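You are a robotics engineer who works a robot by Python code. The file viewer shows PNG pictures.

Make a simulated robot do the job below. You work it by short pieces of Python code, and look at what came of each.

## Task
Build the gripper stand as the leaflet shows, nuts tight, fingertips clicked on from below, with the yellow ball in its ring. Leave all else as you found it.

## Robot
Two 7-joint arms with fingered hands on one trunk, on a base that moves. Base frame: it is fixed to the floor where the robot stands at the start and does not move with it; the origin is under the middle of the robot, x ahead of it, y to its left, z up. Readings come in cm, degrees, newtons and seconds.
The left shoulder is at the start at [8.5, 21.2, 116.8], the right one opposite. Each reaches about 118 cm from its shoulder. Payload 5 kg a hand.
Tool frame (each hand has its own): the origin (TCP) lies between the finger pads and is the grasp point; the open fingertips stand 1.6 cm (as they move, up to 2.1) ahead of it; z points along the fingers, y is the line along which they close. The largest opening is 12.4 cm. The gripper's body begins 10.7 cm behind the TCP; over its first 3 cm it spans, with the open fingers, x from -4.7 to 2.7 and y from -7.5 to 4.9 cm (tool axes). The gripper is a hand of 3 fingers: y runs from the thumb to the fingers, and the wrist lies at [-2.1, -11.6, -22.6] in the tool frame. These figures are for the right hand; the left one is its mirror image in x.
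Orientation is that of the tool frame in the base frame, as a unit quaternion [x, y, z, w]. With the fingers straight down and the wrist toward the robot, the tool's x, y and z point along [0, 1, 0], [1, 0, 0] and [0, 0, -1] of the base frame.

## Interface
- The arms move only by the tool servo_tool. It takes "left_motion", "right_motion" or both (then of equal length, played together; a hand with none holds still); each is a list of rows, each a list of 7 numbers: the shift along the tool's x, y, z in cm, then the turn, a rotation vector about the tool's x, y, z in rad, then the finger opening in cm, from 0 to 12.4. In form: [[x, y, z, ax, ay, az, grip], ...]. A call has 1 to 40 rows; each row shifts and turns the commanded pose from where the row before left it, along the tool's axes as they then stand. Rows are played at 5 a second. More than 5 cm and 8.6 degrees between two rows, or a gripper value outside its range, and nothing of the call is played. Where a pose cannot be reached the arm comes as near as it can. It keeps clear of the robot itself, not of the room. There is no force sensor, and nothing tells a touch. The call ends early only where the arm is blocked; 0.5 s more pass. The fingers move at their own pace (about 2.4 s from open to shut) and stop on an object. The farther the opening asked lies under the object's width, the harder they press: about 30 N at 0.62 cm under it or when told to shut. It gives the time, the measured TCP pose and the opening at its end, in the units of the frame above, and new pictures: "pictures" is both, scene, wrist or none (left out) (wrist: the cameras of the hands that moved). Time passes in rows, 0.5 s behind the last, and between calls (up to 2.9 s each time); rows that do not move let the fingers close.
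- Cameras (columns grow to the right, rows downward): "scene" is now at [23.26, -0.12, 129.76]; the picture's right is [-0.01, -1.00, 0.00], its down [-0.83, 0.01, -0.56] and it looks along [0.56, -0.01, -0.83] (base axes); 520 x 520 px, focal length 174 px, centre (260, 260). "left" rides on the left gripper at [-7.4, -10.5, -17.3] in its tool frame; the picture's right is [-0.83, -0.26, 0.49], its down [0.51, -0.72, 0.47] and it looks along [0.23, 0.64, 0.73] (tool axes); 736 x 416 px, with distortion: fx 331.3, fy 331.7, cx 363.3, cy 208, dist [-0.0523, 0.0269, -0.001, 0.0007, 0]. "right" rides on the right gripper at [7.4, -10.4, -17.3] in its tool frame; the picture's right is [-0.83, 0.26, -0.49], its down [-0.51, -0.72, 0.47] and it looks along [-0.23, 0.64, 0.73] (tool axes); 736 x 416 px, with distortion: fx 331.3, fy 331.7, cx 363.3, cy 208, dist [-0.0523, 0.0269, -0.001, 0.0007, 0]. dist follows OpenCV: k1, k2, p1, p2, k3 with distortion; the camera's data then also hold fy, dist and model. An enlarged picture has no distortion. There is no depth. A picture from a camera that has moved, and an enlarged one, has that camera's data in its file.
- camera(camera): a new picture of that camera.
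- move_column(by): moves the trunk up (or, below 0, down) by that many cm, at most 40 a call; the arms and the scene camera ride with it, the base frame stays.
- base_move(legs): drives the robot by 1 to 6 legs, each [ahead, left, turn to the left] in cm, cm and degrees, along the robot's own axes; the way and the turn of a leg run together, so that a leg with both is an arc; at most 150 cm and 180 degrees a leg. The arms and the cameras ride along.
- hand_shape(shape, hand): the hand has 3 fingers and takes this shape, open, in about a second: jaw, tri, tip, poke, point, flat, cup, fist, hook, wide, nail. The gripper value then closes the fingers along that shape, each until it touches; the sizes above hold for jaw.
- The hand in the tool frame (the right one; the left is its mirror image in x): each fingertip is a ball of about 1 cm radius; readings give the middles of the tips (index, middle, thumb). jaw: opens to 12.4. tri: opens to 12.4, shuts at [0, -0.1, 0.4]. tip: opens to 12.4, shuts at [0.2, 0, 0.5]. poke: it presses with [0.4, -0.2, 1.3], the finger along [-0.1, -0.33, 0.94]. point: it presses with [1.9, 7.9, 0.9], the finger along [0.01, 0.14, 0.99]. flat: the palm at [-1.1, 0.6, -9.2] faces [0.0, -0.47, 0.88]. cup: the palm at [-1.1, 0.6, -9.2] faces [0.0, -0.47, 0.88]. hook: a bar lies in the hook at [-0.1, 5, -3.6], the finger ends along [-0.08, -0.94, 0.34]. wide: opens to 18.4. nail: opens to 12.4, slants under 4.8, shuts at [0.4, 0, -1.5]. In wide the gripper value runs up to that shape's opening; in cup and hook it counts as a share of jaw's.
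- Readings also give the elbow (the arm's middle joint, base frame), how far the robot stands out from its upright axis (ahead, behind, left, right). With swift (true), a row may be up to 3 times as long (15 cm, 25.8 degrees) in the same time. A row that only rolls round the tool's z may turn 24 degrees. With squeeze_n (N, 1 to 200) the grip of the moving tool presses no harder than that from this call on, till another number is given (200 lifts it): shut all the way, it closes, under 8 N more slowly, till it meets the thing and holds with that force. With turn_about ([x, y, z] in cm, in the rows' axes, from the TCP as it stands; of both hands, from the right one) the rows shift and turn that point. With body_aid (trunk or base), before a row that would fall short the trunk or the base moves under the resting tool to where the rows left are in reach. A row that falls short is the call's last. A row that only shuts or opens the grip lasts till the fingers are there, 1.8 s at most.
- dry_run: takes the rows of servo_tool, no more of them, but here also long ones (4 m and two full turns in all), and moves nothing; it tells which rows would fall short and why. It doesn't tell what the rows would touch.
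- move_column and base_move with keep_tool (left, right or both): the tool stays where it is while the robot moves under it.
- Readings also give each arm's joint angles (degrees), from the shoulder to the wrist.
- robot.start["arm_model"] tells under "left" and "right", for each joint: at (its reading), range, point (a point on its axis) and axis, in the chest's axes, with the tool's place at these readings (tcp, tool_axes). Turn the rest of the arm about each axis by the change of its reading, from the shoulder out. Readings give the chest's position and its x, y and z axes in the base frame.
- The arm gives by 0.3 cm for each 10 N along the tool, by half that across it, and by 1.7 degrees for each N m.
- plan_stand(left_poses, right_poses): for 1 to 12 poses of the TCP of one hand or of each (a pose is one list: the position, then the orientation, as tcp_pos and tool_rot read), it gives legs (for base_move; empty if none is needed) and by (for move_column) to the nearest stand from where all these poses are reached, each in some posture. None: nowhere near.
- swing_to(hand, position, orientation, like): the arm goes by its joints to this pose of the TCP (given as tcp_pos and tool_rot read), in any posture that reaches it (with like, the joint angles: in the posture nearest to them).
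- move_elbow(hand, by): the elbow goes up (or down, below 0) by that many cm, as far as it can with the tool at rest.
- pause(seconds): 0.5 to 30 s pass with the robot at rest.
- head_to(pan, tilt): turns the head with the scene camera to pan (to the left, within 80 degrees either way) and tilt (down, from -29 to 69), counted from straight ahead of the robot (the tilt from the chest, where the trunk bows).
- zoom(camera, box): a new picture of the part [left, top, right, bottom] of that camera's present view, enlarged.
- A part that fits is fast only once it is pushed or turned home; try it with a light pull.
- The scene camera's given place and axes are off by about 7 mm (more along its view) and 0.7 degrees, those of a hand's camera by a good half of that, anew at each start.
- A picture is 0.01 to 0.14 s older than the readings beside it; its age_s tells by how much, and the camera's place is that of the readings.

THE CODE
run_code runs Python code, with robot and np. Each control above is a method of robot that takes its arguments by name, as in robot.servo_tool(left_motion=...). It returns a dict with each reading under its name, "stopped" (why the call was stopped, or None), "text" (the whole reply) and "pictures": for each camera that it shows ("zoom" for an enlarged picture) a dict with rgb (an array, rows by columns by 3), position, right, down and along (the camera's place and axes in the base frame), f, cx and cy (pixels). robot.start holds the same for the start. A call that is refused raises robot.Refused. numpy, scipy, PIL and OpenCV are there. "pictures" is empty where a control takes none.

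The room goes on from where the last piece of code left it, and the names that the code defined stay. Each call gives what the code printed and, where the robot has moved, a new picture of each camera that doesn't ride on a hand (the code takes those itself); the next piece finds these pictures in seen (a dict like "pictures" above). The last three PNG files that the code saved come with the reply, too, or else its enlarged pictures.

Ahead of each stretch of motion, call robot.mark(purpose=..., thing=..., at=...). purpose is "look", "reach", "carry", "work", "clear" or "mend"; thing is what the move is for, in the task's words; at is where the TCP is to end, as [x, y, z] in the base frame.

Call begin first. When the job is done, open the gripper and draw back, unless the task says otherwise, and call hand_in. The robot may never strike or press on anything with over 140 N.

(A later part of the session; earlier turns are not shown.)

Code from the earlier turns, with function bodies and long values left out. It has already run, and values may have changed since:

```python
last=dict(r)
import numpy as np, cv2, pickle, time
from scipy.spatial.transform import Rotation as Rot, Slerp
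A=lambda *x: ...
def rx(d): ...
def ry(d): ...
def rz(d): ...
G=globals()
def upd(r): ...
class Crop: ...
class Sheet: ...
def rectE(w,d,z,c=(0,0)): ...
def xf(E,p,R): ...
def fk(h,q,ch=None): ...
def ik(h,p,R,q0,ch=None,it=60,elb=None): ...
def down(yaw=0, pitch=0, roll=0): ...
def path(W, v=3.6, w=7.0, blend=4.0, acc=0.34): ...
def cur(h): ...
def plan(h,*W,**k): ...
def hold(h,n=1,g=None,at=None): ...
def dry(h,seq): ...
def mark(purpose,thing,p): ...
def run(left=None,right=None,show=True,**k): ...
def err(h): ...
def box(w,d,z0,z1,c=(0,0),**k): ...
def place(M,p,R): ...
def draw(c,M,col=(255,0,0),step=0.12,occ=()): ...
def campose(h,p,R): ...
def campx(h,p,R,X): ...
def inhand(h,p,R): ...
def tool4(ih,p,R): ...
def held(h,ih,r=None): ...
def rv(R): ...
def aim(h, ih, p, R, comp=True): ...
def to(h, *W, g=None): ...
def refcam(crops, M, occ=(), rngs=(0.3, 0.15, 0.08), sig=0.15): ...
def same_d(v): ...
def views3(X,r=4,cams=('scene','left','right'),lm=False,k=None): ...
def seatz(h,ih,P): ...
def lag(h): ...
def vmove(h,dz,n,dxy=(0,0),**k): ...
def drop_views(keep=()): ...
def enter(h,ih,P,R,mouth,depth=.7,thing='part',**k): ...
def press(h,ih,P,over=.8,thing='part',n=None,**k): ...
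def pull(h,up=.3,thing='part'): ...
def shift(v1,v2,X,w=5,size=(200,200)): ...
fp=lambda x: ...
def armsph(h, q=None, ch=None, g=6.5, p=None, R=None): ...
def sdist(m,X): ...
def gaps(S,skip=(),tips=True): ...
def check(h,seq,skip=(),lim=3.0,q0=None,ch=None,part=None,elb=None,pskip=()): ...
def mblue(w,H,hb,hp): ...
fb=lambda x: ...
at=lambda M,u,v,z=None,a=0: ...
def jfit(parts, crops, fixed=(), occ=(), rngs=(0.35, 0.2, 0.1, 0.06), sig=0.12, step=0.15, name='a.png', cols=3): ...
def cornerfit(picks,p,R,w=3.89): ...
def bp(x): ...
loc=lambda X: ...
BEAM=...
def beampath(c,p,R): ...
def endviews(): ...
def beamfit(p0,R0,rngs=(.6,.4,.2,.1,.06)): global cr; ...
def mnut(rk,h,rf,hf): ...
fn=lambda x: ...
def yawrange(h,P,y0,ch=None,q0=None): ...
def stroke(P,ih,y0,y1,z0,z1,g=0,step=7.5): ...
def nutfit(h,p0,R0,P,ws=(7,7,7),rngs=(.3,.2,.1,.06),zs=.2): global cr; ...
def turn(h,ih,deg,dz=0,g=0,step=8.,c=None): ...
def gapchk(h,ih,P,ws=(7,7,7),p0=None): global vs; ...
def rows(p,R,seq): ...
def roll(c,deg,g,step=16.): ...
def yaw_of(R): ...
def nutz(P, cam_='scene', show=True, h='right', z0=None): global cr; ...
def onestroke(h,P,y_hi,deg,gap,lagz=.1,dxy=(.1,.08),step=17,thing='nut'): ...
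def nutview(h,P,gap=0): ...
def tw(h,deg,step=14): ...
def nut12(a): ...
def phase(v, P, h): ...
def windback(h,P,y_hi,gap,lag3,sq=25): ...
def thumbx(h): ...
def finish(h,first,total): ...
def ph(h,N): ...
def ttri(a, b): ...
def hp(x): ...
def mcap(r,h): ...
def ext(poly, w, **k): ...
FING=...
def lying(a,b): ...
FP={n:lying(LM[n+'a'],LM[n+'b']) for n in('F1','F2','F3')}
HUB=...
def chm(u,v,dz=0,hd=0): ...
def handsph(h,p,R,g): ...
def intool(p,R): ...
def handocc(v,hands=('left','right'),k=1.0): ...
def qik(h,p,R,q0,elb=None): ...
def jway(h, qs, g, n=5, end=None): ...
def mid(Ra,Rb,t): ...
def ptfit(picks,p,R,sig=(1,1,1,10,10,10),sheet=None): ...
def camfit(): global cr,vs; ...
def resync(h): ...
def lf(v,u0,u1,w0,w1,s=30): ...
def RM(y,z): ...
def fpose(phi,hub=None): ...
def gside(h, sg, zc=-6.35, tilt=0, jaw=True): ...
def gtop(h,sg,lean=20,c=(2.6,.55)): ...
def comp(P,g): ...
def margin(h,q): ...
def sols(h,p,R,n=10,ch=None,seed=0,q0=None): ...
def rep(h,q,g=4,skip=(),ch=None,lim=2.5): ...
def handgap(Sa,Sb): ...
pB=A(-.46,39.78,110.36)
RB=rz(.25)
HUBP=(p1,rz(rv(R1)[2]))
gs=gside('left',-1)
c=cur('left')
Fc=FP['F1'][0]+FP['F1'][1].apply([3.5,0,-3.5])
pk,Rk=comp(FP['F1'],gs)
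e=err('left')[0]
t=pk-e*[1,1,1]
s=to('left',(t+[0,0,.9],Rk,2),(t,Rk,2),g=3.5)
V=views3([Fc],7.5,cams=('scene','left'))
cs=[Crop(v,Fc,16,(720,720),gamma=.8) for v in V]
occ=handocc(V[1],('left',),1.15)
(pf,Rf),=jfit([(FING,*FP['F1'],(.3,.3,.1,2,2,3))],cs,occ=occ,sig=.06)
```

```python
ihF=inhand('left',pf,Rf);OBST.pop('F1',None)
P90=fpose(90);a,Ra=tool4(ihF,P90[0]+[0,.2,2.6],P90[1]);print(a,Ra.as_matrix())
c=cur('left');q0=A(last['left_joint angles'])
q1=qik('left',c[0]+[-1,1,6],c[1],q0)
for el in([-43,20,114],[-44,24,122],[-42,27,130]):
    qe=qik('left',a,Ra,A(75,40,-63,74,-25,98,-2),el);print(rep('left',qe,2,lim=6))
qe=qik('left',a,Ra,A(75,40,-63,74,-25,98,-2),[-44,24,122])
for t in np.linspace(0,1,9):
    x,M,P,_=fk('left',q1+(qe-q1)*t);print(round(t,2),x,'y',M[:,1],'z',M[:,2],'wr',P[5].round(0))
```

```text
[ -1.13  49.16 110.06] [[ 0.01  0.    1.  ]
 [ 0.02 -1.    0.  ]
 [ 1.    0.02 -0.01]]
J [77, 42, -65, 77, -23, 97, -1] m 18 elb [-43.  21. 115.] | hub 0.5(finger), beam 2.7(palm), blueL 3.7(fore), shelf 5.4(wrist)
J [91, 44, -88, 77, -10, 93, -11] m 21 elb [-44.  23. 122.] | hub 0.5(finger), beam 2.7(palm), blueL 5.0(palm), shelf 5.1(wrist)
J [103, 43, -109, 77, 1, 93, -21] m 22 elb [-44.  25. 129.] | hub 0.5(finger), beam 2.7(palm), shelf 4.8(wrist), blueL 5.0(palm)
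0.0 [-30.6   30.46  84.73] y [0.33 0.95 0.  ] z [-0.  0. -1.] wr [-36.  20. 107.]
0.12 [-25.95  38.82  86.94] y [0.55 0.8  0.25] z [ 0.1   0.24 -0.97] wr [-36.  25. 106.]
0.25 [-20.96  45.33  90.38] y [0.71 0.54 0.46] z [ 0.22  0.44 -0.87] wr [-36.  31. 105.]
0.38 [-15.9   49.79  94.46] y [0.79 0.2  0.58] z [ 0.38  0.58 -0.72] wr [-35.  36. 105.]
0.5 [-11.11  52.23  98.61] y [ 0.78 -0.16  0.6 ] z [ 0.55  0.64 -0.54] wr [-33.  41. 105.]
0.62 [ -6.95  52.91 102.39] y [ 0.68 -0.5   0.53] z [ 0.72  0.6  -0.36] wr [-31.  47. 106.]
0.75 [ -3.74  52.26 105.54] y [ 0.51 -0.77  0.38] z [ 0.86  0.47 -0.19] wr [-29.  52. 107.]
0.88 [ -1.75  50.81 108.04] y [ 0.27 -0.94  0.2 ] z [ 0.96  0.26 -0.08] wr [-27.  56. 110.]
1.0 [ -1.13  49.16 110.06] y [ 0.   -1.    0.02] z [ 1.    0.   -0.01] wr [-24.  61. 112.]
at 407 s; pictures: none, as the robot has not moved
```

```python
a,Ra=tool4(ihF,P90[0]+[0,.25,2.3],P90[1])
Rt=lambda t:Rot.from_matrix(fk('left',q1+(qe-q1)*t)[1])
g=0.
W=[(c[0]+[-.5,.3,4.5],c[1],g,.6),(A(-34,37,90),Rt(.14),g),(A(-33,49,98),Rt(.35),g),(A(-22,56.5,105),Rt(.6),g),(A(-8,56,109.3),Rt(.86),g),(a+[0,2.5,.3],Ra,g,.7),(a,Ra,g,.4)]
s=plan('left',*W,blend=6)
q=check('left',s,lim=6,part=(FING,ihF),pskip=('table',));dry('left',s)
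q=A(last['left_joint angles'])
for i,(p,R,_) in enumerate(s):
    q,e,P=ik('left',p,R,q,it=12)
    if i%3==0 or i==len(s)-1: print(i,p,rep('left',q,2,lim=5))
```

```text
left 30 rows ikerr 0.2 end J [  58.   24.  -21.   76.  131. -112. -159.] elb [-32.  19. 101.] | gaps: blueL -0.9(fore@29), beam -0.3(fore@29), hub 0.8(finger@29), hub* 1.3(PART@28), beam* 2.3(PART@29), postL 2.5(fore@29), table 2.5(thumb@0), shelf 3.4(wrist@27), plate* 4.4(PART@0), plate 4.9(finger@0)
left 30 rows: every row is in reach
left fingertips at the last pose, as now bent (base frame): [[27.0, 39.5, 109.0], [26.9, 39.3, 111.4], [28.6, 42.0, 109.8]]
0 [-29.7   29.52  79.66] J [86, 84, -114, 125, 18, -30, 63] m 19 elb [-61.  -5. 128.] | table 2.5(thumb), plate 4.9(finger)
3 [-31.69  32.7   85.98] J [80, 90, -100, 125, 32, -21, 43] m 19 elb [-62. -10. 131.] | 
6 [-33.72  39.21  91.43] J [76, 91, -91, 116, 130, -6, -66] m 27 elb [-62. -10. 131.] | 
9 [-33.2   46.04  96.04] J [14, 79, -17, 106, 149, -25, -101] m 14 elb [-61.  -9. 122.] | 
12 [-29.94  51.08  99.94] J [23, 54, -2, 97, 126, -53, -100] m 37 elb [-52.  -6. 105.] | 
15 [-24.61  54.7  103.33] J [35, 38, 2, 89, 121, -74, -112] m 41 elb [-44.   2.  98.] | 
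18 [-18.53  56.37 106.06] J [44, 30, 1, 81, 120, -89, -125] m 25 elb [-38.   9.  97.] | 
21 [-11.73  56.13 108.15] J [52, 25, -5, 75, 123, -100, -139] m 14 elb [-34.  15.  99.] | 
24 [ -5.88  54.62 109.52] J [58, 24, -15, 71, 128, -107, -152] m 7 elb [-33.  18. 101.] | blueL 3.3(fore), beam 3.7(fore), shelf 4.8(wrist)
27 [ -1.58  51.56 109.96] J [61, 24, -22, 72, 131, -112, -160] m 2 elb [-32.  20. 102.] | blueL 0.4(fore), beam 0.7(fore), hub 2.0(finger), shelf 3.4(wrist), postL 3.8(fore)
29 [ -1.13  49.21 109.76] J [58, 24, -21, 76, 131, -112, -159] m 3 elb [-32.  19. 101.] | blueL -0.9(fore), beam -0.3(fore), hub 0.8(finger), postL 2.5(fore)
at 407 s; pictures: scene
```

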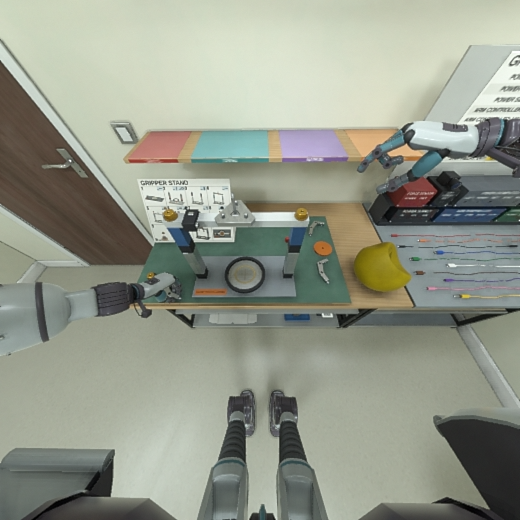

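```python
q1=qik('left',c[0]+[-.5,.3,4.5],c[1],q0,[-61,-4,129])
qm=qik('left',A(-32,50,99),Rt(.42),A(95,70,-105,100,0,45,20),[-55,8,128]);print(q1.round(0),rep('left',qm,2))
W1=[(c[0]+[-.5,.3,4.5],c[1],g,.6)]+jway('left',[q1,qm],g,5,end=(A(-32,50,99),Rt(.42)))
s=plan('left',*W1,blend=3)
q=A(last['left_joint angles'])
for i,(p,R,_) in enumerate(s):
    q,e,P=ik('left',p,R,q,it=12,elb=A(-58,2,129))
    if i%2==0 or i==len(s)-1: print(i,p,rep('left',q,2,lim=5))
check('left',s,lim=6,part=(FING,ihF),pskip=('table',),elb=A(-58,2,129));dry('left',s)
```

```text
[ 65.  88. -87. 128.  28. -31.  53.] J [91, 80, -100, 95, 8, 42, 35] m 46 elb [-60.  -1. 129.] | 
0 [-29.72  29.53  79.76] J [88, 84, -116, 125, 18, -30, 63] m 19 elb [-61.  -5. 129.] | table 2.6(thumb), plate 4.9(finger)
2 [-30.07  31.64  83.76] J [85, 87, -107, 126, 26, -27, 54] m 18 elb [-62.  -7. 129.] | 
4 [-30.04  37.86  86.07] J [82, 86, -102, 120, 20, -13, 52] m 24 elb [-61.  -6. 129.] | 
6 [-30.16  42.85  89.03] J [77, 84, -93, 114, 13, 1, 51] m 30 elb [-61.  -5. 128.] | 
8 [-30.49  46.5   92.36] J [76, 83, -89, 107, 11, 14, 45] m 36 elb [-61.  -4. 128.] | 
10 [-31.1   48.83  95.82] J [79, 81, -90, 101, 8, 29, 41] m 43 elb [-61.  -3. 128.] | 
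12 [-31.86  49.83  98.5 ] J [82, 80, -91, 96, 5, 40, 38] m 48 elb [-60.  -2. 128.] | 
13 [-32.  50.  99.] J [83, 80, -91, 95, 5, 42, 37] m 49 elb [-60.  -1. 128.] | 
left 14 rows ikerr 0.0 end J [ 83.  80. -91.  95.   5.  42.  37.] elb [-60.  -1. 128.] | gaps: table 2.6(thumb@0), plate* 4.4(PART@0), plate 4.9(finger@0), postL 5.3(finger@4), blueL 5.8(finger@5), postL* 5.9(PART@5)
left 14 rows: every row is in reach
left fingertips at the last pose, as now bent (base frame): [[3.9, 58.2, 99.2], [4.4, 60.2, 100.4], [1.8, 60.1, 97.9]]
at 407 s; pictures: scene
```

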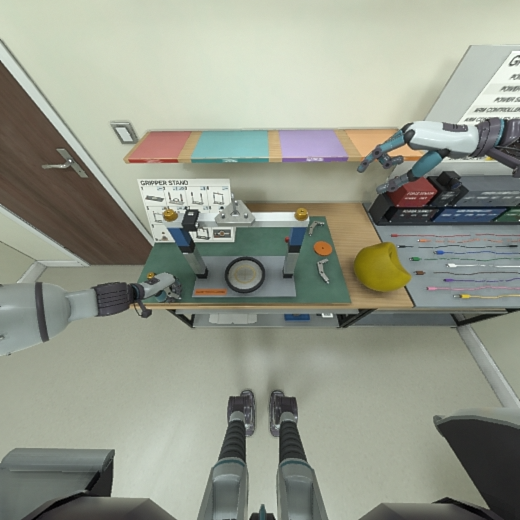

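```python
mark('carry','finger part',a);run(left=s)
print(last['left_fingertips'])
pp,Rp=held('left',ihF);Fc=pp+Rp.apply([3.5,0,-3.5])
V=views3([Fc],7.5)
cs=[Crop(v,Fc,16,(560,560),gamma=.8) for v in V]
for c_ in cs: draw(c_,place(FING,pp,Rp))
sh=Sheet(cs,3)
W=[(A(-22,56.5,105),Rt(.62),g),(A(-8,56,109.3),Rt(.86),g),(a+[0,2.5,.3],Ra,g,.7),(a,Ra,g,.4)]
s=plan('left',*W,blend=6)
q=check('left',s,lim=6,part=(FING,ihF),pskip=('table',));dry('left',s)
```

```text
stopped: None | t 411.3 base [-3.9, -17.94, 54.6] trunk [-51.1, 5.2]
  left [-32.13  50.09  98.97] y [0.809, 0.062, 0.584] z [0.442, 0.591, -0.675] w 1.02 jaw elb [-60.  -3. 125.] J [63, 79, -68, 95, -3, 42, 43]
   err left (array([-0.13,  0.09, -0.03]), array([ 0.16, -0.13,  0.08]))
[[-0.82, 1.48, 0.48], [1.63, 1.47, 0.54], [0.03, -1.63, 0.31]]
left 18 rows ikerr 0.0 end J [ 81.  43. -73.  76. -19.  95.  -4.] elb [-44.  22. 117.] | gaps: hub 0.8(finger@17), hub* 1.3(PART@16), beam* 2.3(PART@17), beam 2.8(finger@17), shelf 3.3(wrist@15), blueL 4.2(fore@17)
left 18 rows: every row is in reach
left fingertips at the last pose, as now bent (base frame): [[27.1, 39.5, 109.0], [27.1, 39.4, 111.4], [28.7, 42.1, 109.7]]
at 411 s; pictures: scene, a.png
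```

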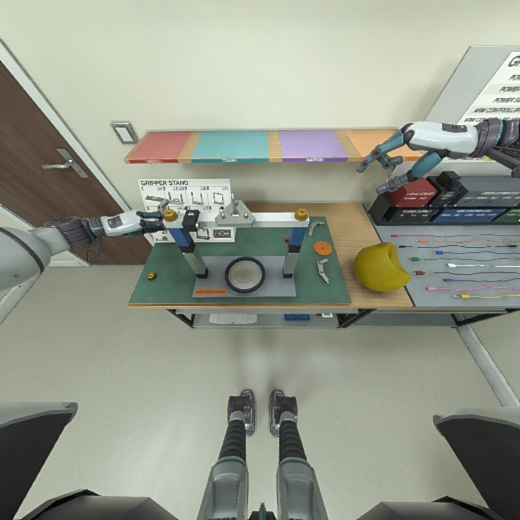

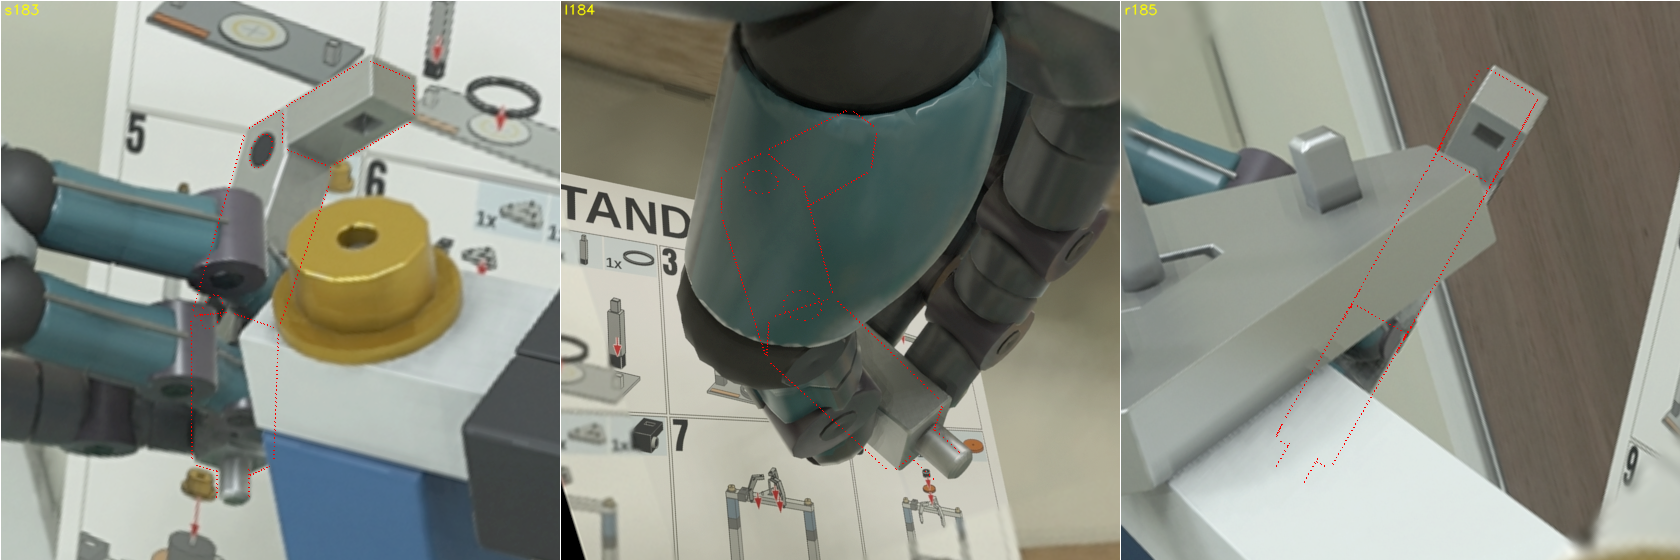

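```python
HOLE=[box(.84,.84,0,0,edges='b',solid=False)]
c_=Crop(V[0],pp,6,(600,600),gamma=.7);c2=Crop(V[2],pp,6,(600,600),gamma=.7)
for c3 in(c_,c2): draw(c3,place(FING[:2],pp,Rp),step=.08);c3.lines(xf(rectE(.84,.84,0),pp,Rp),(0,255,0))
Sheet([c_,c2],2,'b.png')
s=plan('left',(A(-22,56.5,105),Rt(.62),g),(A(-6,55,109.6),Rt(.9),g),blend=6)
run(left=s)
q=A(last['left_joint angles'])
s=plan('left',(a+[-.6,2.5,.3],Ra,g,.7),(a,Ra,g,.4),blend=3)
q=check('left',s,lim=6,part=(FING,ihF),pskip=('table',));dry('left',s)
```

```text
stopped: None | t 414.7 base [-3.9, -17.94, 54.6] trunk [-51.1, 5.2]
  left [ -5.98  55.25 109.87] y [0.215, -0.964, 0.155] z [0.976, 0.207, -0.071] w 1.02 jaw elb [-45.  20. 115.] J [77, 44, -63, 71, -20, 92, 7]
   err left (array([0.02, 0.25, 0.27]), array([0.22, 0.09, 0.08]))
left 6 rows ikerr 0.0 end J [ 81.  43. -72.  76. -19.  95.  -4.] elb [-44.  22. 117.] | gaps: hub 0.8(finger@5), hub* 1.2(PART@4), beam* 2.3(PART@5), beam 2.8(finger@5), shelf 3.2(wrist@2), blueL 4.2(fore@5)
left 6 rows: every row is in reach
left fingertips at the last pose, as now bent (base frame): [[27.0, 39.5, 109.0], [27.0, 39.4, 111.4], [28.6, 42.0, 109.7]]
at 415 s; pictures: scene, b.png
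```

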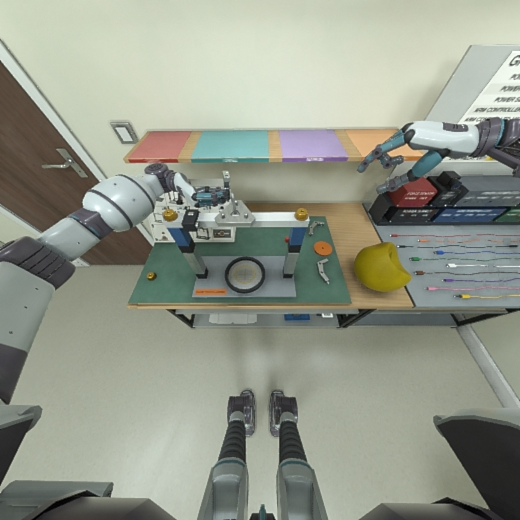

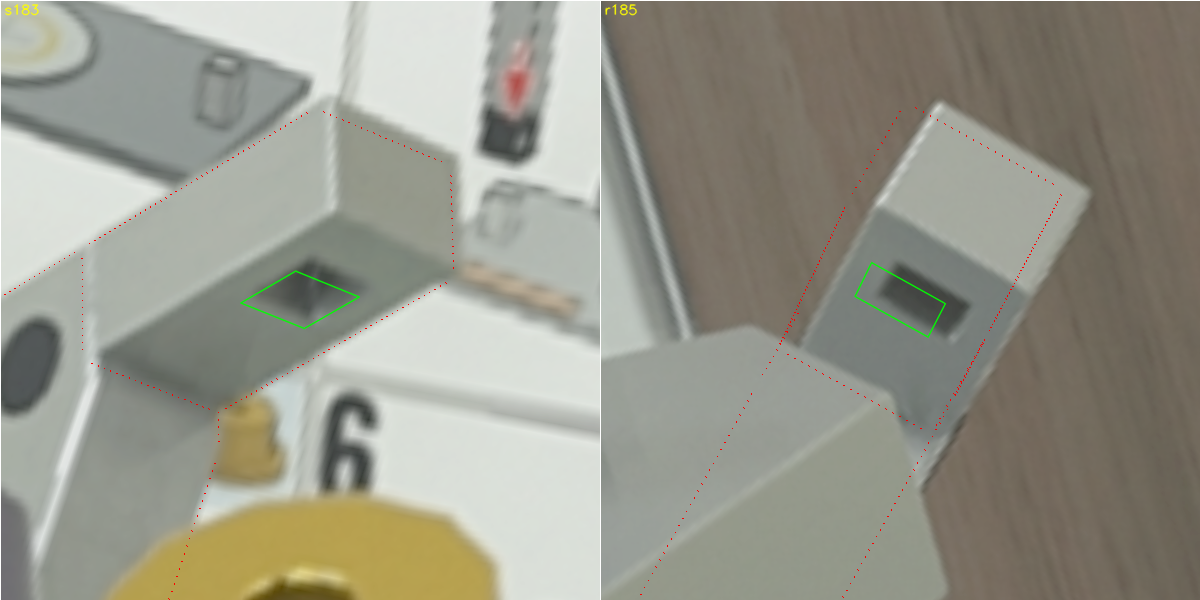

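```python
def look_f(h,ih,w=17,size=600,cams=('scene','left','right'),extra=()):
    pp,Rp=held(h,ih);Fc=pp+Rp.apply([2,0,-1.5]);G['V']=V=views3([Fc,(Fc+HUBP[0])/2],7,cams=cams)
    cs=[Crop(v,(2*Fc+HUBP[0])/3,w,(size,size),gamma=.8) for v in V]
    occ=handocc(V[0],('left','right'),1.15)+place(BEAM,pB,RB)+list(extra)
    (p1,R1),(ph,Rh)=jfit([(FING,pp,Rp,(.3,.3,.3,2,2,2)),(HUB,*HUBP,(.15,.15,.06,.3,.3,.6))],cs,occ=occ,sig=.15)
    return (p1,R1),(ph,Rh)
Pf,Ph=look_f('left',ihF,w=22)
ihF=inhand('left',*Pf);print(ihF[0])
```

```text
part 0 [ -3.65  51.12 117.35] tilt/turn [-1.78  1.92 -0.75] moved [ 0.3  -0.04  0.17] axis [0.067, 0.18, 0.981]
  part 1 [ -0.44  39.72 112.92] tilt/turn [-0.02 -0.02 -0.04] moved [ 0.01 -0.12 -0.01] axis [-0.0, 0.0, 1.0]
  cams [-0.03  0.01 -0.04 -0.07  0.03  0.03]
[6.77 5.64 0.89]
at 415 s; pictures: a.png
```

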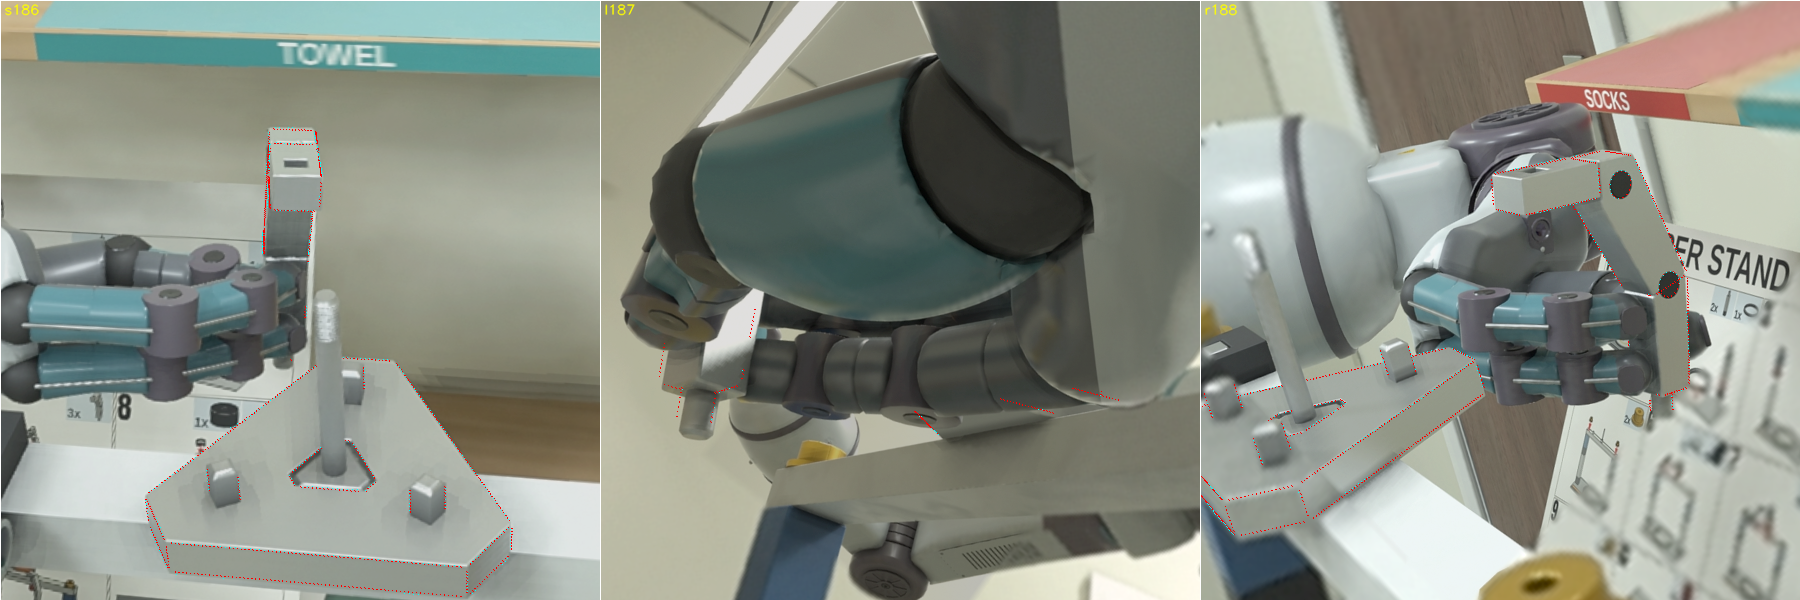

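```python
HUBP=(A(-.45,39.79,112.93),rz(.1));OBST['hub']=place(HUB,*HUBP)
P90=fpose(90);a,Ra=aim('left',ihF,P90[0]+[0,.1,2.0],P90[1])
s=plan('left',(a+[-.6,2.5,.5],Ra,g,.7),(a,Ra,g,.4),blend=3)
q=check('left',s,lim=6,part=(FING,ihF),pskip=('table',))
mark('carry','finger part',a);run(left=s)
Pf,Ph=look_f('left',ihF,w=15,cams=('scene','right'),size=760)
Pt=fpose(90,Ph);print('rel',Pf[0]-Pt[0],rv(Pf[1]*Pt[1].inv()))
```

```text
left 6 rows ikerr 0.0 end J [ 80.  43. -72.  76. -18.  95.  -7.] elb [-44.  21. 116.] | gaps: hub* 0.8(PART@4), hub 1.4(finger@5), beam* 1.9(PART@5), beam 2.5(palm@5), shelf 3.4(wrist@2), blueL 3.9(fore@5)
stopped: None | t 416.5 base [-3.9, -17.94, 54.6] trunk [-51.1, 5.2]
  left [ -0.98  49.11 109.17] y [0.01, -1.0, 0.0] z [0.999, 0.01, 0.033] w 0.97 jaw elb [-43.  21. 113.] J [75, 41, -62, 76, -23, 97, -2]
   err left (array([0.21, 0.08, 0.07]), array([-0.17,  0.13,  0.11]))
  part 0 [ -0.36  43.51 115.99] tilt/turn [ 0.86 -0.72  0.54] moved [-0.11  0.04  0.02] axis [-0.012, -0.008, 1.0]
  part 1 [ -0.44  39.77 112.92] tilt/turn [-0.03  0.03 -0.01] moved [ 0.01 -0.02 -0.01] axis [0.0, 0.0, 1.0]
  cams [-0.01  0.02  0.03  0.06]
rel [0.08 0.04 1.87] [ 0.5  -0.71  0.58]
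at 416 s; pictures: scene, a.png
```

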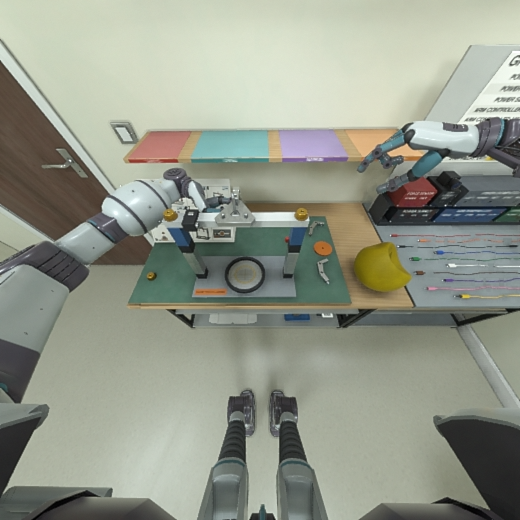

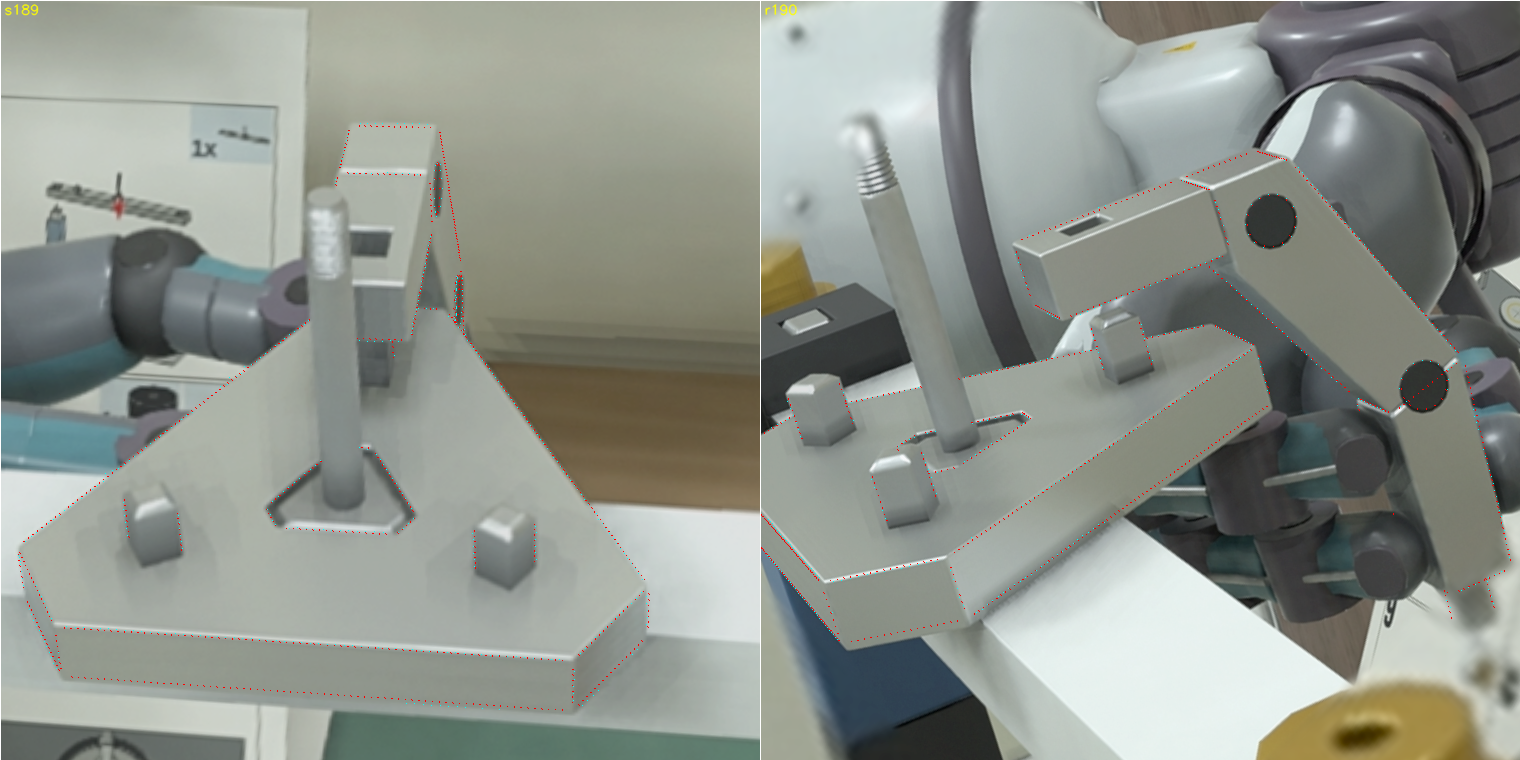

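```python
ihF=inhand('left',*Pf)
ok=enter('left',ihF,Pt[0],Pt[1],1.27,.55,'finger part');print(ok)
Pf,Ph=look_f('left',ihF,w=15,cams=('scene','right'),size=760)
Pt=fpose(90,Ph);print('rel',Pf[0]-Pt[0],rv(Pf[1]*Pt[1].inv()))
```

```text
entered: part-seat [-0.18  0.03  0.64] [ 0.41 -0.14 -0.19] err [0.07 0.16 0.02] [ 0.24 -0.01 -0.08] lag change -0.05 w 0.97
True
  part 0 [ -0.5   43.49 114.85] tilt/turn [-0.68 -0.14  0.28] moved [ 0.12 -0.    0.09] axis [-0.005, 0.005, 1.0]
  part 1 [ -0.46  39.76 112.92] tilt/turn [-0.08 -0.    0.03] moved [-0.01 -0.03 -0.01] axis [-0.0, 0.001, 1.0]
  cams [0.   0.01 0.02 0.06]
rel [-0.03  0.03  0.73] [-0.22 -0.26  0.05]
at 418 s; pictures: scene, a.png
```

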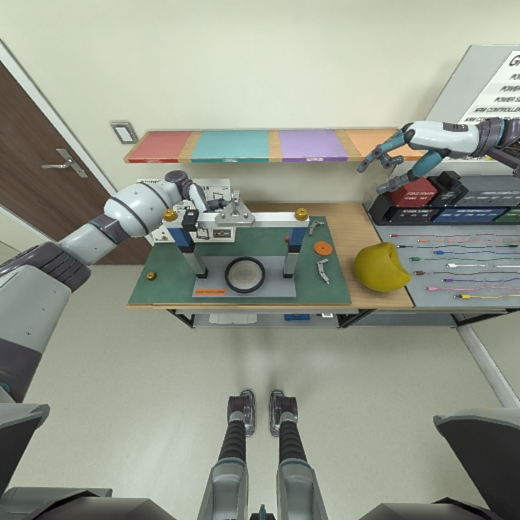

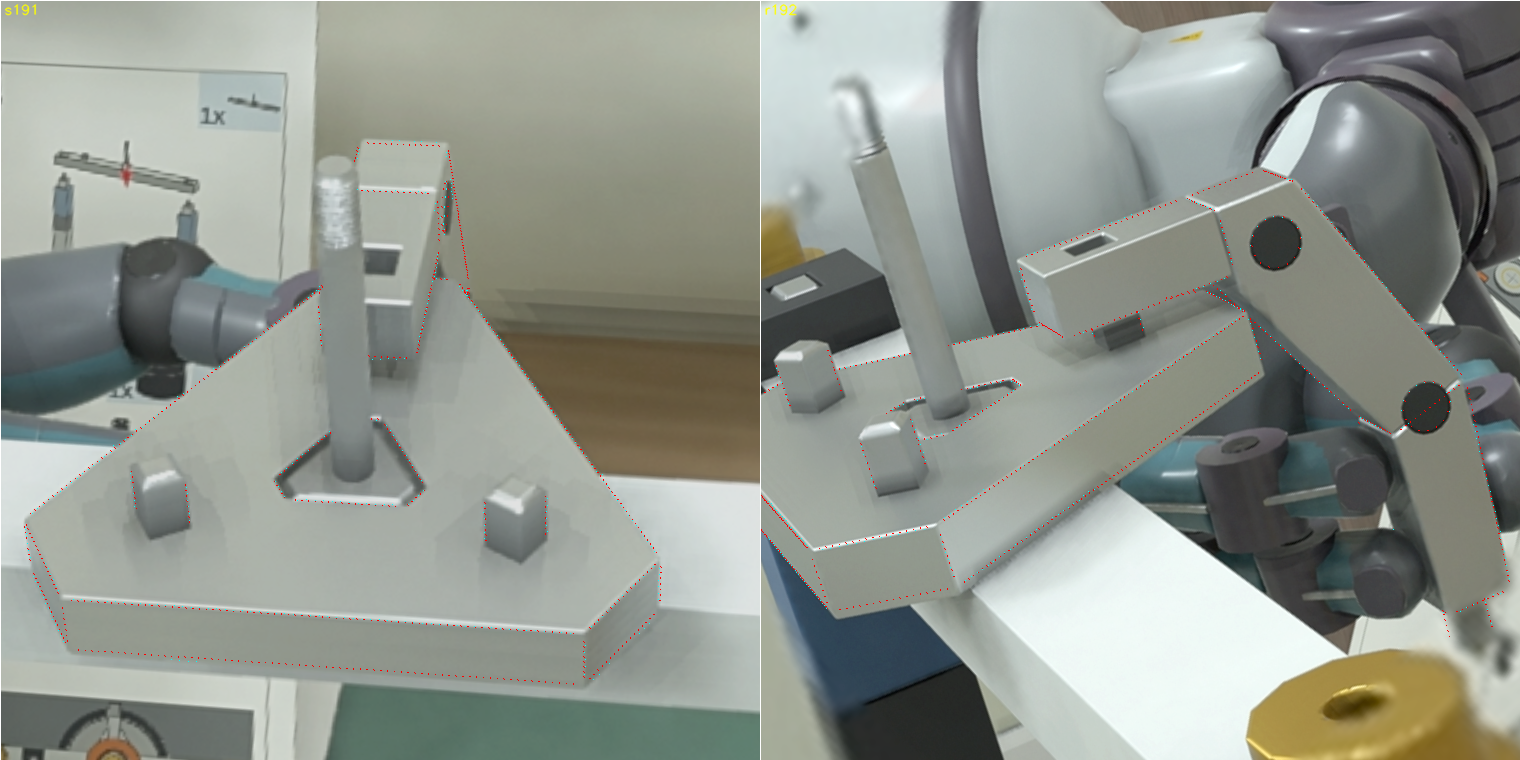

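```python
ihF=inhand('left',*Pf);c=cur('left')
s=to('left',(c[0]+[0.03,0,-.73-.12],c[1],4));mark('work','finger part',s[-1][0]);run(left=s)
Pf,Ph=look_f('left',ihF,w=15,cams=('scene','right'),size=760)
Pt=fpose(90,Ph);print('rel',Pf[0]-Pt[0],rv(Pf[1]*Pt[1].inv()))
```

```text
stopped: None | t 418.8 base [-3.9, -17.94, 54.6] trunk [-51.1, 5.2]
  left [ -1.26  48.89 107.18] y [-0.004, -1.0, 0.002] z [1.0, -0.004, 0.023] w 0.97 jaw elb [-43.  21. 113.] J [74, 40, -63, 75, -24, 98, -4]
   err left (array([ 0.01, -0.04,  0.11]), array([ 0.24, -0.01, -0.08]))
  part 0 [ -0.5   43.51 114.18] tilt/turn [-0.78  0.45  0.28] moved [0.04 0.21 0.09] axis [0.003, 0.019, 1.0]
  part 1 [ -0.46  39.76 112.93] tilt/turn [-0.31  0.    0.11] moved [-0.01 -0.03 -0.  ] axis [0.0, 0.005, 1.0]
  cams [-0.01  0.02  0.03  0.05]
rel [-0.02  0.05  0.07] [-0.77  0.19  0.26]
at 419 s; pictures: scene, a.png
```

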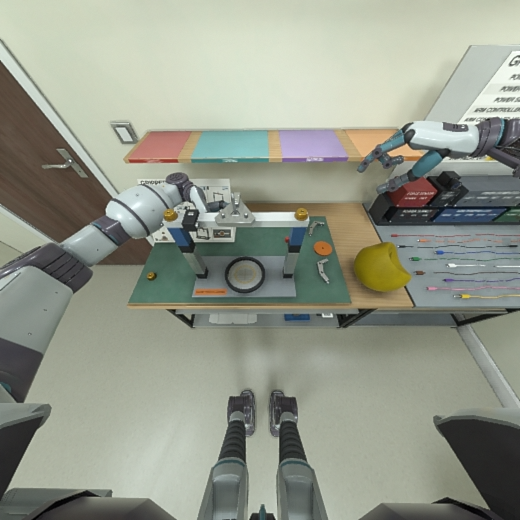

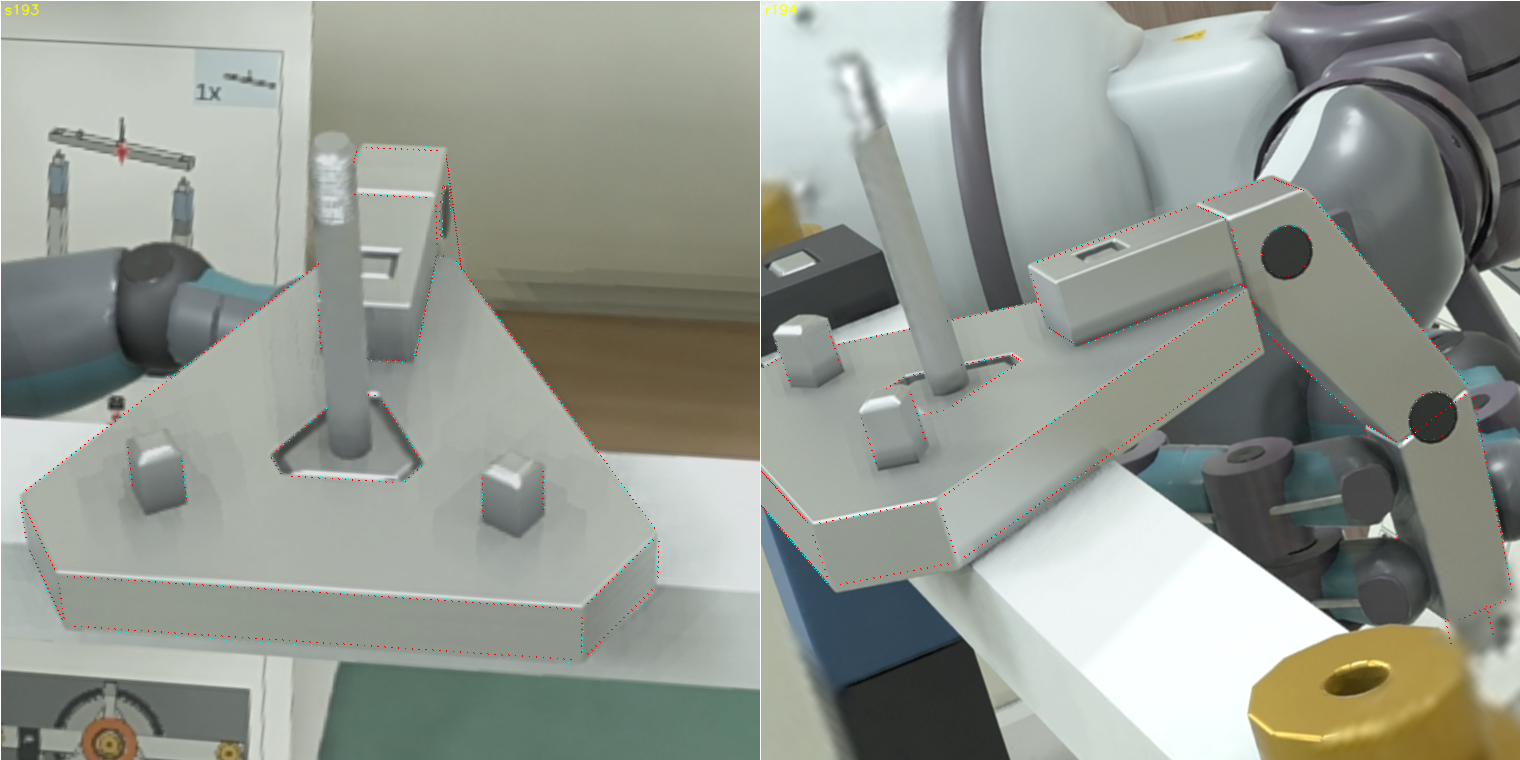

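```python
OBST['f90']=place(FING[:4],*fpose(90));G['SHAPE']={'left':'jaw','right':'jaw'}
gR=gside('right',1);gL=gtop('left',1,15)
qRp=qik('right',*comp(FP['F2'],gR),A(72,58,-79,94,109,-68,-92))
qLp=qik('left',*comp(fpose(330),gL),A(124,42,-98,135,62,-76,66));print(rep('left',qLp,2))
qLw=qik('left',A(-30,48,124),down(-75,20),A(110,60,-80,110,110,-60,-20));print(rep('left',qLw,4))
rg=np.random.default_rng(1);res=[];w=A(1,1,.7,1,.5,.7,.4)
for i in range(260):
    p=A(rg.uniform(-2,24),rg.uniform(20,32),rg.uniform(108,128));ang=A(rg.uniform(215,310),rg.uniform(-45,30),rg.uniform(-35,35))
    R=rz(ang[0])*rx(ang[1])*ry(ang[2])
    qr,er,_=ik('right',*comp((p,R),gR),qRp,it=45)
    if er>.1: continue
    ql,el,_=ik('left',*comp((p,R),gL),qLp,it=45)
    if el>.1: continue
    m=min(margin('right',qr),margin('left',ql))
    Sr,Sl=armsph('right',qr,None,2),armsph('left',ql,None,4)
    gp=min(min(d for d,_ in gaps(S_,('F2','F3'),False).values()) for S_ in(Sr,Sl))
    cost=np.linalg.norm((qr-qRp)*w)+np.linalg.norm((ql-qLp)*w)+.5*np.linalg.norm((ql-qLw)*w)
    if m>10 and gp>4: res.append((cost,p,ang,qr,ql,m,gp,handgap(Sr,Sl)))
res.sort(key=lambda t:t[0])
for r_ in res[:10]: print(round(r_[0]),r_[1].round(0),r_[2].round(0),r_[3].round(0),r_[4].round(0),round(r_[5]),round(r_[6],1),r_[7])
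print(len(res))
```

```text
J [121, 39, -96, 136, 59, -83, 66] m 7 elb [-41.  26. 141.] | hub -0.1(tip), beam 0.5(tip)
J [73, 68, -33, 94, 124, -79, -51] m 36 elb [-58.   6. 124.] | 
144 [ 20.  30. 115.] [282.  19. -24.] [  38.   48.  -19.  114.  149. -103. -128.] [106.  42. -86. 131.  87. -37.  16.] 12 8.7 (np.float64(4.722078908069722), 'finger', 'tip')
145 [ 16.  31. 118.] [282.  20. -27.] [  41.   42.  -19.  117.  147.  -98. -119.] [104.  48. -81. 130. 103. -39.   2.] 14 8.5 (np.float64(4.722078908069705), 'finger', 'tip')
150 [ 10.  30. 121.] [268.  20. -21.] [  40.   41.  -19.  128.  137.  -82. -116.] [102.  53. -73. 130. 118. -48. -20.] 14 9.0 (np.float64(4.722078908069769), 'finger', 'tip')
150 [ 17.  30. 113.] [278.  24. -32.] [  37.   47.  -21.  119.  144.  -92. -119.] [ 95.  48. -79. 127. 112. -37. -14.] 17 5.3 (np.float64(4.7220789080697125), 'finger', 'tip')
152 [  9.  30. 116.] [263.  25. -19.] [  40.   47.  -26.  129.  130.  -75. -121.] [ 93.  56. -73. 129. 123. -46. -37.] 15 6.4 (np.float64(4.72207890806975), 'finger', 'tip')
153 [ 14.  31. 118.] [273.   9. -29.] [  30.   30.   -8.  121.  142.  -93. -116.] [105.  43. -76. 124. 113. -57.  -5.] 20 9.0 (np.float64(4.722078908069813), 'finger', 'tip')
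153 [  9.  28. 115.] [273.  10. -26.] [  28.   32.  -16.  123.  136.  -88. -124.] [104.  52. -81. 131. 111. -52. -11.] 13 7.2 (np.float64(4.722078908069804), 'finger', 'tip')
155 [  3.  32. 123.] [249.   3.  -8.] [  35.   33.  -23.  133.  118.  -62. -130.] [111.  54. -74. 126. 122. -68. -40.] 11 6.5 (np.float64(4.722078908069825), 'finger', 'tip')
159 [ 20.  31. 127.] [252.  12.  10.] [  35.   46.   -2.  129.  131.  -87. -139.] [119.  41. -81. 133.  95. -43. -15.] 11 9.0 (np.float64(4.72207890806972), 'finger', 'tip')
164 [  8.  31. 115.] [259.  -9. -12.] [  20.   15.   -7.  121.  125.  -92. -144.] [114.  43. -86. 130. 104. -66. -15.] 14 6.2 (np.float64(4.722078908069779), 'finger', 'tip')
23
at 419 s; pictures: none, as the robot has not moved
```

```python
pw,Rw=A(-17,50,126),down(-72,14)
peg=fpose(210)[0]
print(campx('left',pw,Rw,[peg,HUBP[0],peg+[-4,-2.5,-6]]),campose('left',pw,Rw)[0])
c=cur('left');q0=A(last['left_joint angles'])
pa,Ra_=c[0]+[-7,3.5,0],rz(10)*c[1]
qa=qik('left',pa,Ra_,q0,[-45,20,115]);qw=qik('left',pw,Rw,A(110,60,-80,110,110,-60,-20),[-56,10,138])
print(rep('left',qa,3),'\n',rep('left',qw,4))
qb=(qa+qw)/2+A(0,9,0,3,-12,-8,0)
print(qb.round(0),fk('left',qb)[0])
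WL=[(c[0]+[-3.5,.3,0],c[1],3.3,.6),(pa,Ra_,3.3)]+jway('left',[qa,qb,qw],4.0,4,end=(pw,Rw))
sL=hold('left',3,3.3)+path([(c[0],c[1],3.3)]+WL,blend=3)
q=q0.copy()
for i,(p,R,_) in enumerate(sL):
    q,e,P=ik('left',p,R,q,it=12)
    if i%3==0 or i==len(sL)-1: print(i,p,rep('left',q,3.5,lim=5))
dry('left',sL)
pk,Rk=comp(FP['F3'],gR);c=cur('right')
sR=plan('right',(A(36,54,103),mid(c[1],Rk,.75),4.5),(pk+[0,-2,8],Rk,3.9),(pk+[0,0,3.2],Rk,3.9,.5),blend=7)
check('right',sR,lim=6);dry('right',sR)
```

```text
[[551. 194.  36.]
 [527. 187.  39.]
 [607. 258.  38.]] [-28.34  38.54 140.26]
J [77, 47, -68, 72, -18, 94, -8] m 20 elb [-46.  19. 116.] |  
 J [114, 66, -84, 102, 127, -61, -41] m 37 elb [-56.  10. 136.] | 
[ 96.  66. -76.  90.  42.   9. -25.] [-31.57  75.57 131.39]
0 [ -1.27  48.93 107.07] J [75, 41, -65, 75, -23, 98, -5] m 17 elb [-43.  21. 113.] | f90 0.8(tip), beam 2.4(finger), hub 3.2(finger), blueL 3.2(fore)
3 [ -2.3   49.02 107.07] J [78, 42, -71, 74, -20, 98, -7] m 17 elb [-44.  21. 115.] | f90 0.9(tip), beam 2.5(finger), hub 3.2(tip), blueL 4.1(palm)
6 [ -8.43  53.63 108.53] J [79, 48, -71, 73, -15, 91, -10] m 23 elb [-47.  19. 117.] | blueL 4.8(palm), beam 4.9(palm)
9 [ -9.77  60.59 116.52] J [79, 51, -66, 76, -7, 75, -10] m 40 elb [-49.  17. 118.] | 
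12 [-13.97  67.13 123.82] J [78, 54, -61, 80, 0, 57, -9] m 58 elb [-50.  15. 119.] | 
15 [-20.73  72.44 129.18] J [78, 57, -56, 84, 5, 35, -7] m 59 elb [-52.  13. 120.] | 
18 [-28.62  75.04 131.15] J [82, 62, -58, 89, 8, 14, 1] m 55 elb [-55.  11. 123.] | 
21 [-31.47  75.1  130.04] J [105, 66, -85, 92, 14, -1, 18] m 51 elb [-56.  10. 132.] | 
24 [-29.04  71.82 127.2 ] J [144, 60, -134, 95, 39, -1, 24] m 12 elb [-54.  10. 146.] | 
27 [-24.39  65.03 125.1 ] J [152, 58, -141, 98, -39, 17, 118] m 6 elb [-53.   9. 150.] | 
30 [-19.66  55.97 125.22] J [134, 65, -110, 100, -51, 44, 133] m 35 elb [-56.   9. 142.] | 
33 [-17.  50. 126.] J [127, 66, -100, 102, -47, 56, 135] m 37 elb [-56.   9. 140.] | 
left 34 rows: every row is in reach
left fingertips at the last pose, as now bent (base frame): [[16.1, 49.4, 125.9], [16.9, 51.7, 126.0], [13.5, 51.0, 125.3]]
right 16 rows ikerr 0.0 end J [ 72.  32. -50.  53.  91. -73. -74.] elb [ 51.  23. 110.] | gaps: F3 1.9(tip@15), shelf 2.8(wrist@13), ball 4.6(fore@15), table 4.9(thumb@15)
right 16 rows: every row is in reach
right fingertips at the last pose, as now bent (base frame): [[63.1, 37.5, 81.4], [67.0, 35.4, 87.6], [68.5, 32.0, 81.5]]
at 419 s; pictures: scene
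```

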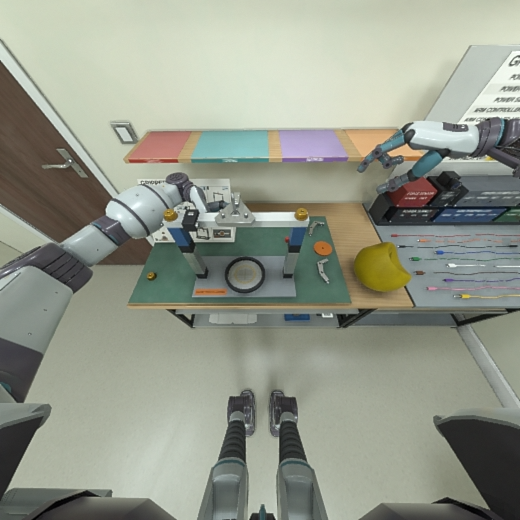

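```python
c=cur('left')
def simq(h,seq,q0=None,elb=None,every=3,g=3.5,pr=True):
    q=A(last[h+'_joint angles'] if q0 is None else q0)
    for i,(p,R,_) in enumerate(seq):
        q,e,P=ik(h,p,R,q,it=12,elb=elb)
        if pr and (i%every==0 or i==len(seq)-1): print(i,p.round(0),rep(h,q,g,lim=5))
    return q
for qb,qc in [(A(85,80,-80,108,5,32,12),A(95,80,-85,116,28,-26,15))]:
    for q_ in(qb,qc):
        x,M,P,_=fk('left',q_);print(x,M[:,1],M[:,2],P[5],P[3])
    WL=[(c[0]+[-3.5,.3,0],c[1],3.3,.6),(pa,Ra_,3.3)]+jway('left',[qa,qb,qc,qw],4.0,3,end=(pw,Rw))
    sL=hold('left',3,3.3)+path([(c[0],c[1],3.3)]+WL,blend=3)
    simq('left',sL);print(simq('left',sL,elb=A(-60,0,128),pr=False).round(0),simq('left',sL,elb=A(-55,0,115),pr=False).round(0))
dry('left',sL)
```

```text
[-22.79  53.47 115.14] [ 0.89 -0.3   0.35] [ 0.41  0.85 -0.32] [-42.79  38.55 120.09] [-60.37  -1.22 128.62]
[-33.69  58.63 113.05] [0.74 0.59 0.32] [-0.28  0.7  -0.65] [-37.21  36.75 125.54] [-60.36  -0.72 130.3 ]
0 [ -1.  49. 107.] J [75, 41, -65, 75, -23, 98, -5] m 17 elb [-43.  21. 113.] | f90 0.8(tip), beam 2.4(finger), hub 3.2(finger), blueL 3.2(fore)
3 [ -2.  49. 107.] J [78, 42, -71, 74, -20, 98, -7] m 17 elb [-43.  21. 115.] | f90 0.9(tip), beam 2.5(finger), hub 3.2(tip), blueL 4.2(palm)
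6 [ -9.  53. 108.] J [79, 49, -72, 74, -15, 91, -8] m 24 elb [-48.  18. 117.] | blueL 3.9(palm), beam 4.0(palm)
9 [-13.  55. 112.] J [78, 60, -71, 86, -10, 70, 0] m 44 elb [-53.  12. 120.] | beam 2.7(palm), blueL 3.2(palm)
12 [-17.  55. 114.] J [77, 70, -69, 98, -5, 51, 9] m 46 elb [-58.   5. 123.] | beam 3.0(palm), blueL 3.8(palm)
15 [-23.  54. 115.] J [75, 79, -68, 108, 0, 32, 16] m 36 elb [-60.  -1. 127.] | beam 4.8(palm)
18 [-26.  58. 116.] J [78, 80, -70, 111, 1, 10, 25] m 32 elb [-60.  -1. 128.] | 
21 [-31.  59. 114.] J [111, 80, -104, 114, 9, -11, 30] m 29 elb [-60.  -1. 132.] | 
24 [-33.  59. 113.] J [116, 78, -104, 114, 45, -29, 8] m 30 elb [-60.   1. 134.] | 
27 [-28.  57. 116.] J [116, 73, -96, 108, 86, -42, -17] m 35 elb [-58.   5. 135.] | 
30 [-21.  53. 122.] J [113, 69, -85, 104, 113, -54, -34] m 39 elb [-57.   8. 135.] | 
33 [-17.  50. 126.] J [108, 66, -75, 102, 124, -63, -39] m 40 elb [-56.  10. 134.] | 
[100.  64. -64. 102. 120. -67. -37.] [ 81.  57. -38. 102. -71.  78. 149.]
left 34 rows: every row is in reach
left fingertips at the last pose, as now bent (base frame): [[16.0, 49.4, 125.9], [16.8, 51.6, 126.1], [13.5, 51.0, 125.3]]
at 419 s; pictures: scene
```

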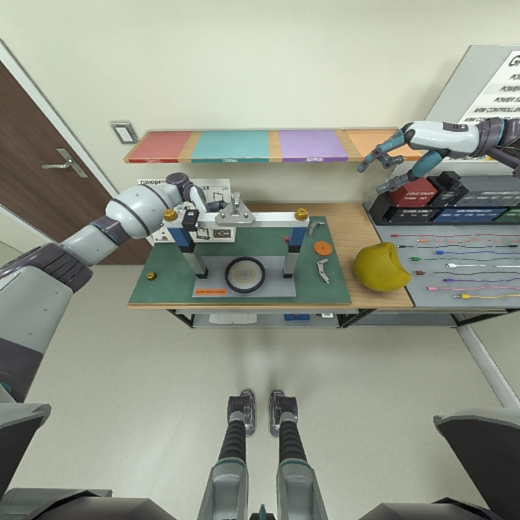

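```python
qb=A(85,82,-80,104,5,30,12);x,M,P,_=fk('left',qb);print(x,P[5])
pa=c[0]+[-7,4.5,0];qa=qik('left',pa,Ra_,q0,[-45,20,115])
WL=[(c[0]+[-3.5,.4,0],c[1],3.3,.6),(pa,Ra_,3.3)]+jway('left',[qa,qb],4.0,3)
sL=hold('left',3,3.3)+path([(c[0],c[1],3.3)]+WL,blend=3)
check('left',sL,lim=6)
mark('reach','finger part',pk+[0,0,3.2])
upd(robot.hand_shape(shape='jaw',hand='right'));GRIP['right']=12.4;G['SHAPE']={}
c=cur('right')
sR=plan('right',(A(36,52,102),mid(c[1],Rk,.75),6),(pk+[0,-2.5,6.5],Rk,3.9),(pk+[0,0,3.2],Rk,3.9,.5),blend=7)
check('right',sR,lim=6);print(len(sL),len(sR))
```

```text
[-29.87  55.99 114.45] [-47.5   38.58 120.2 ]
left 18 rows ikerr 0.0 end J [ 74.  82. -68. 104.   1.  30.  15.] elb [-61.  -3. 128.] | gaps: f90 0.7(tip@0), beam 2.5(finger@0), hub 3.2(finger@0), blueL 3.2(fore@0), shelf 5.1(wrist@5), postL 6.0(palm@4)
right 16 rows ikerr 0.0 end J [ 72.  32. -49.  53.  90. -73. -74.] elb [ 51.  23. 110.] | gaps: F3 1.9(tip@15), shelf 3.5(wrist@13), ball 4.5(fore@14), table 4.9(thumb@15)
18 16
at 420 s; pictures: scene
```

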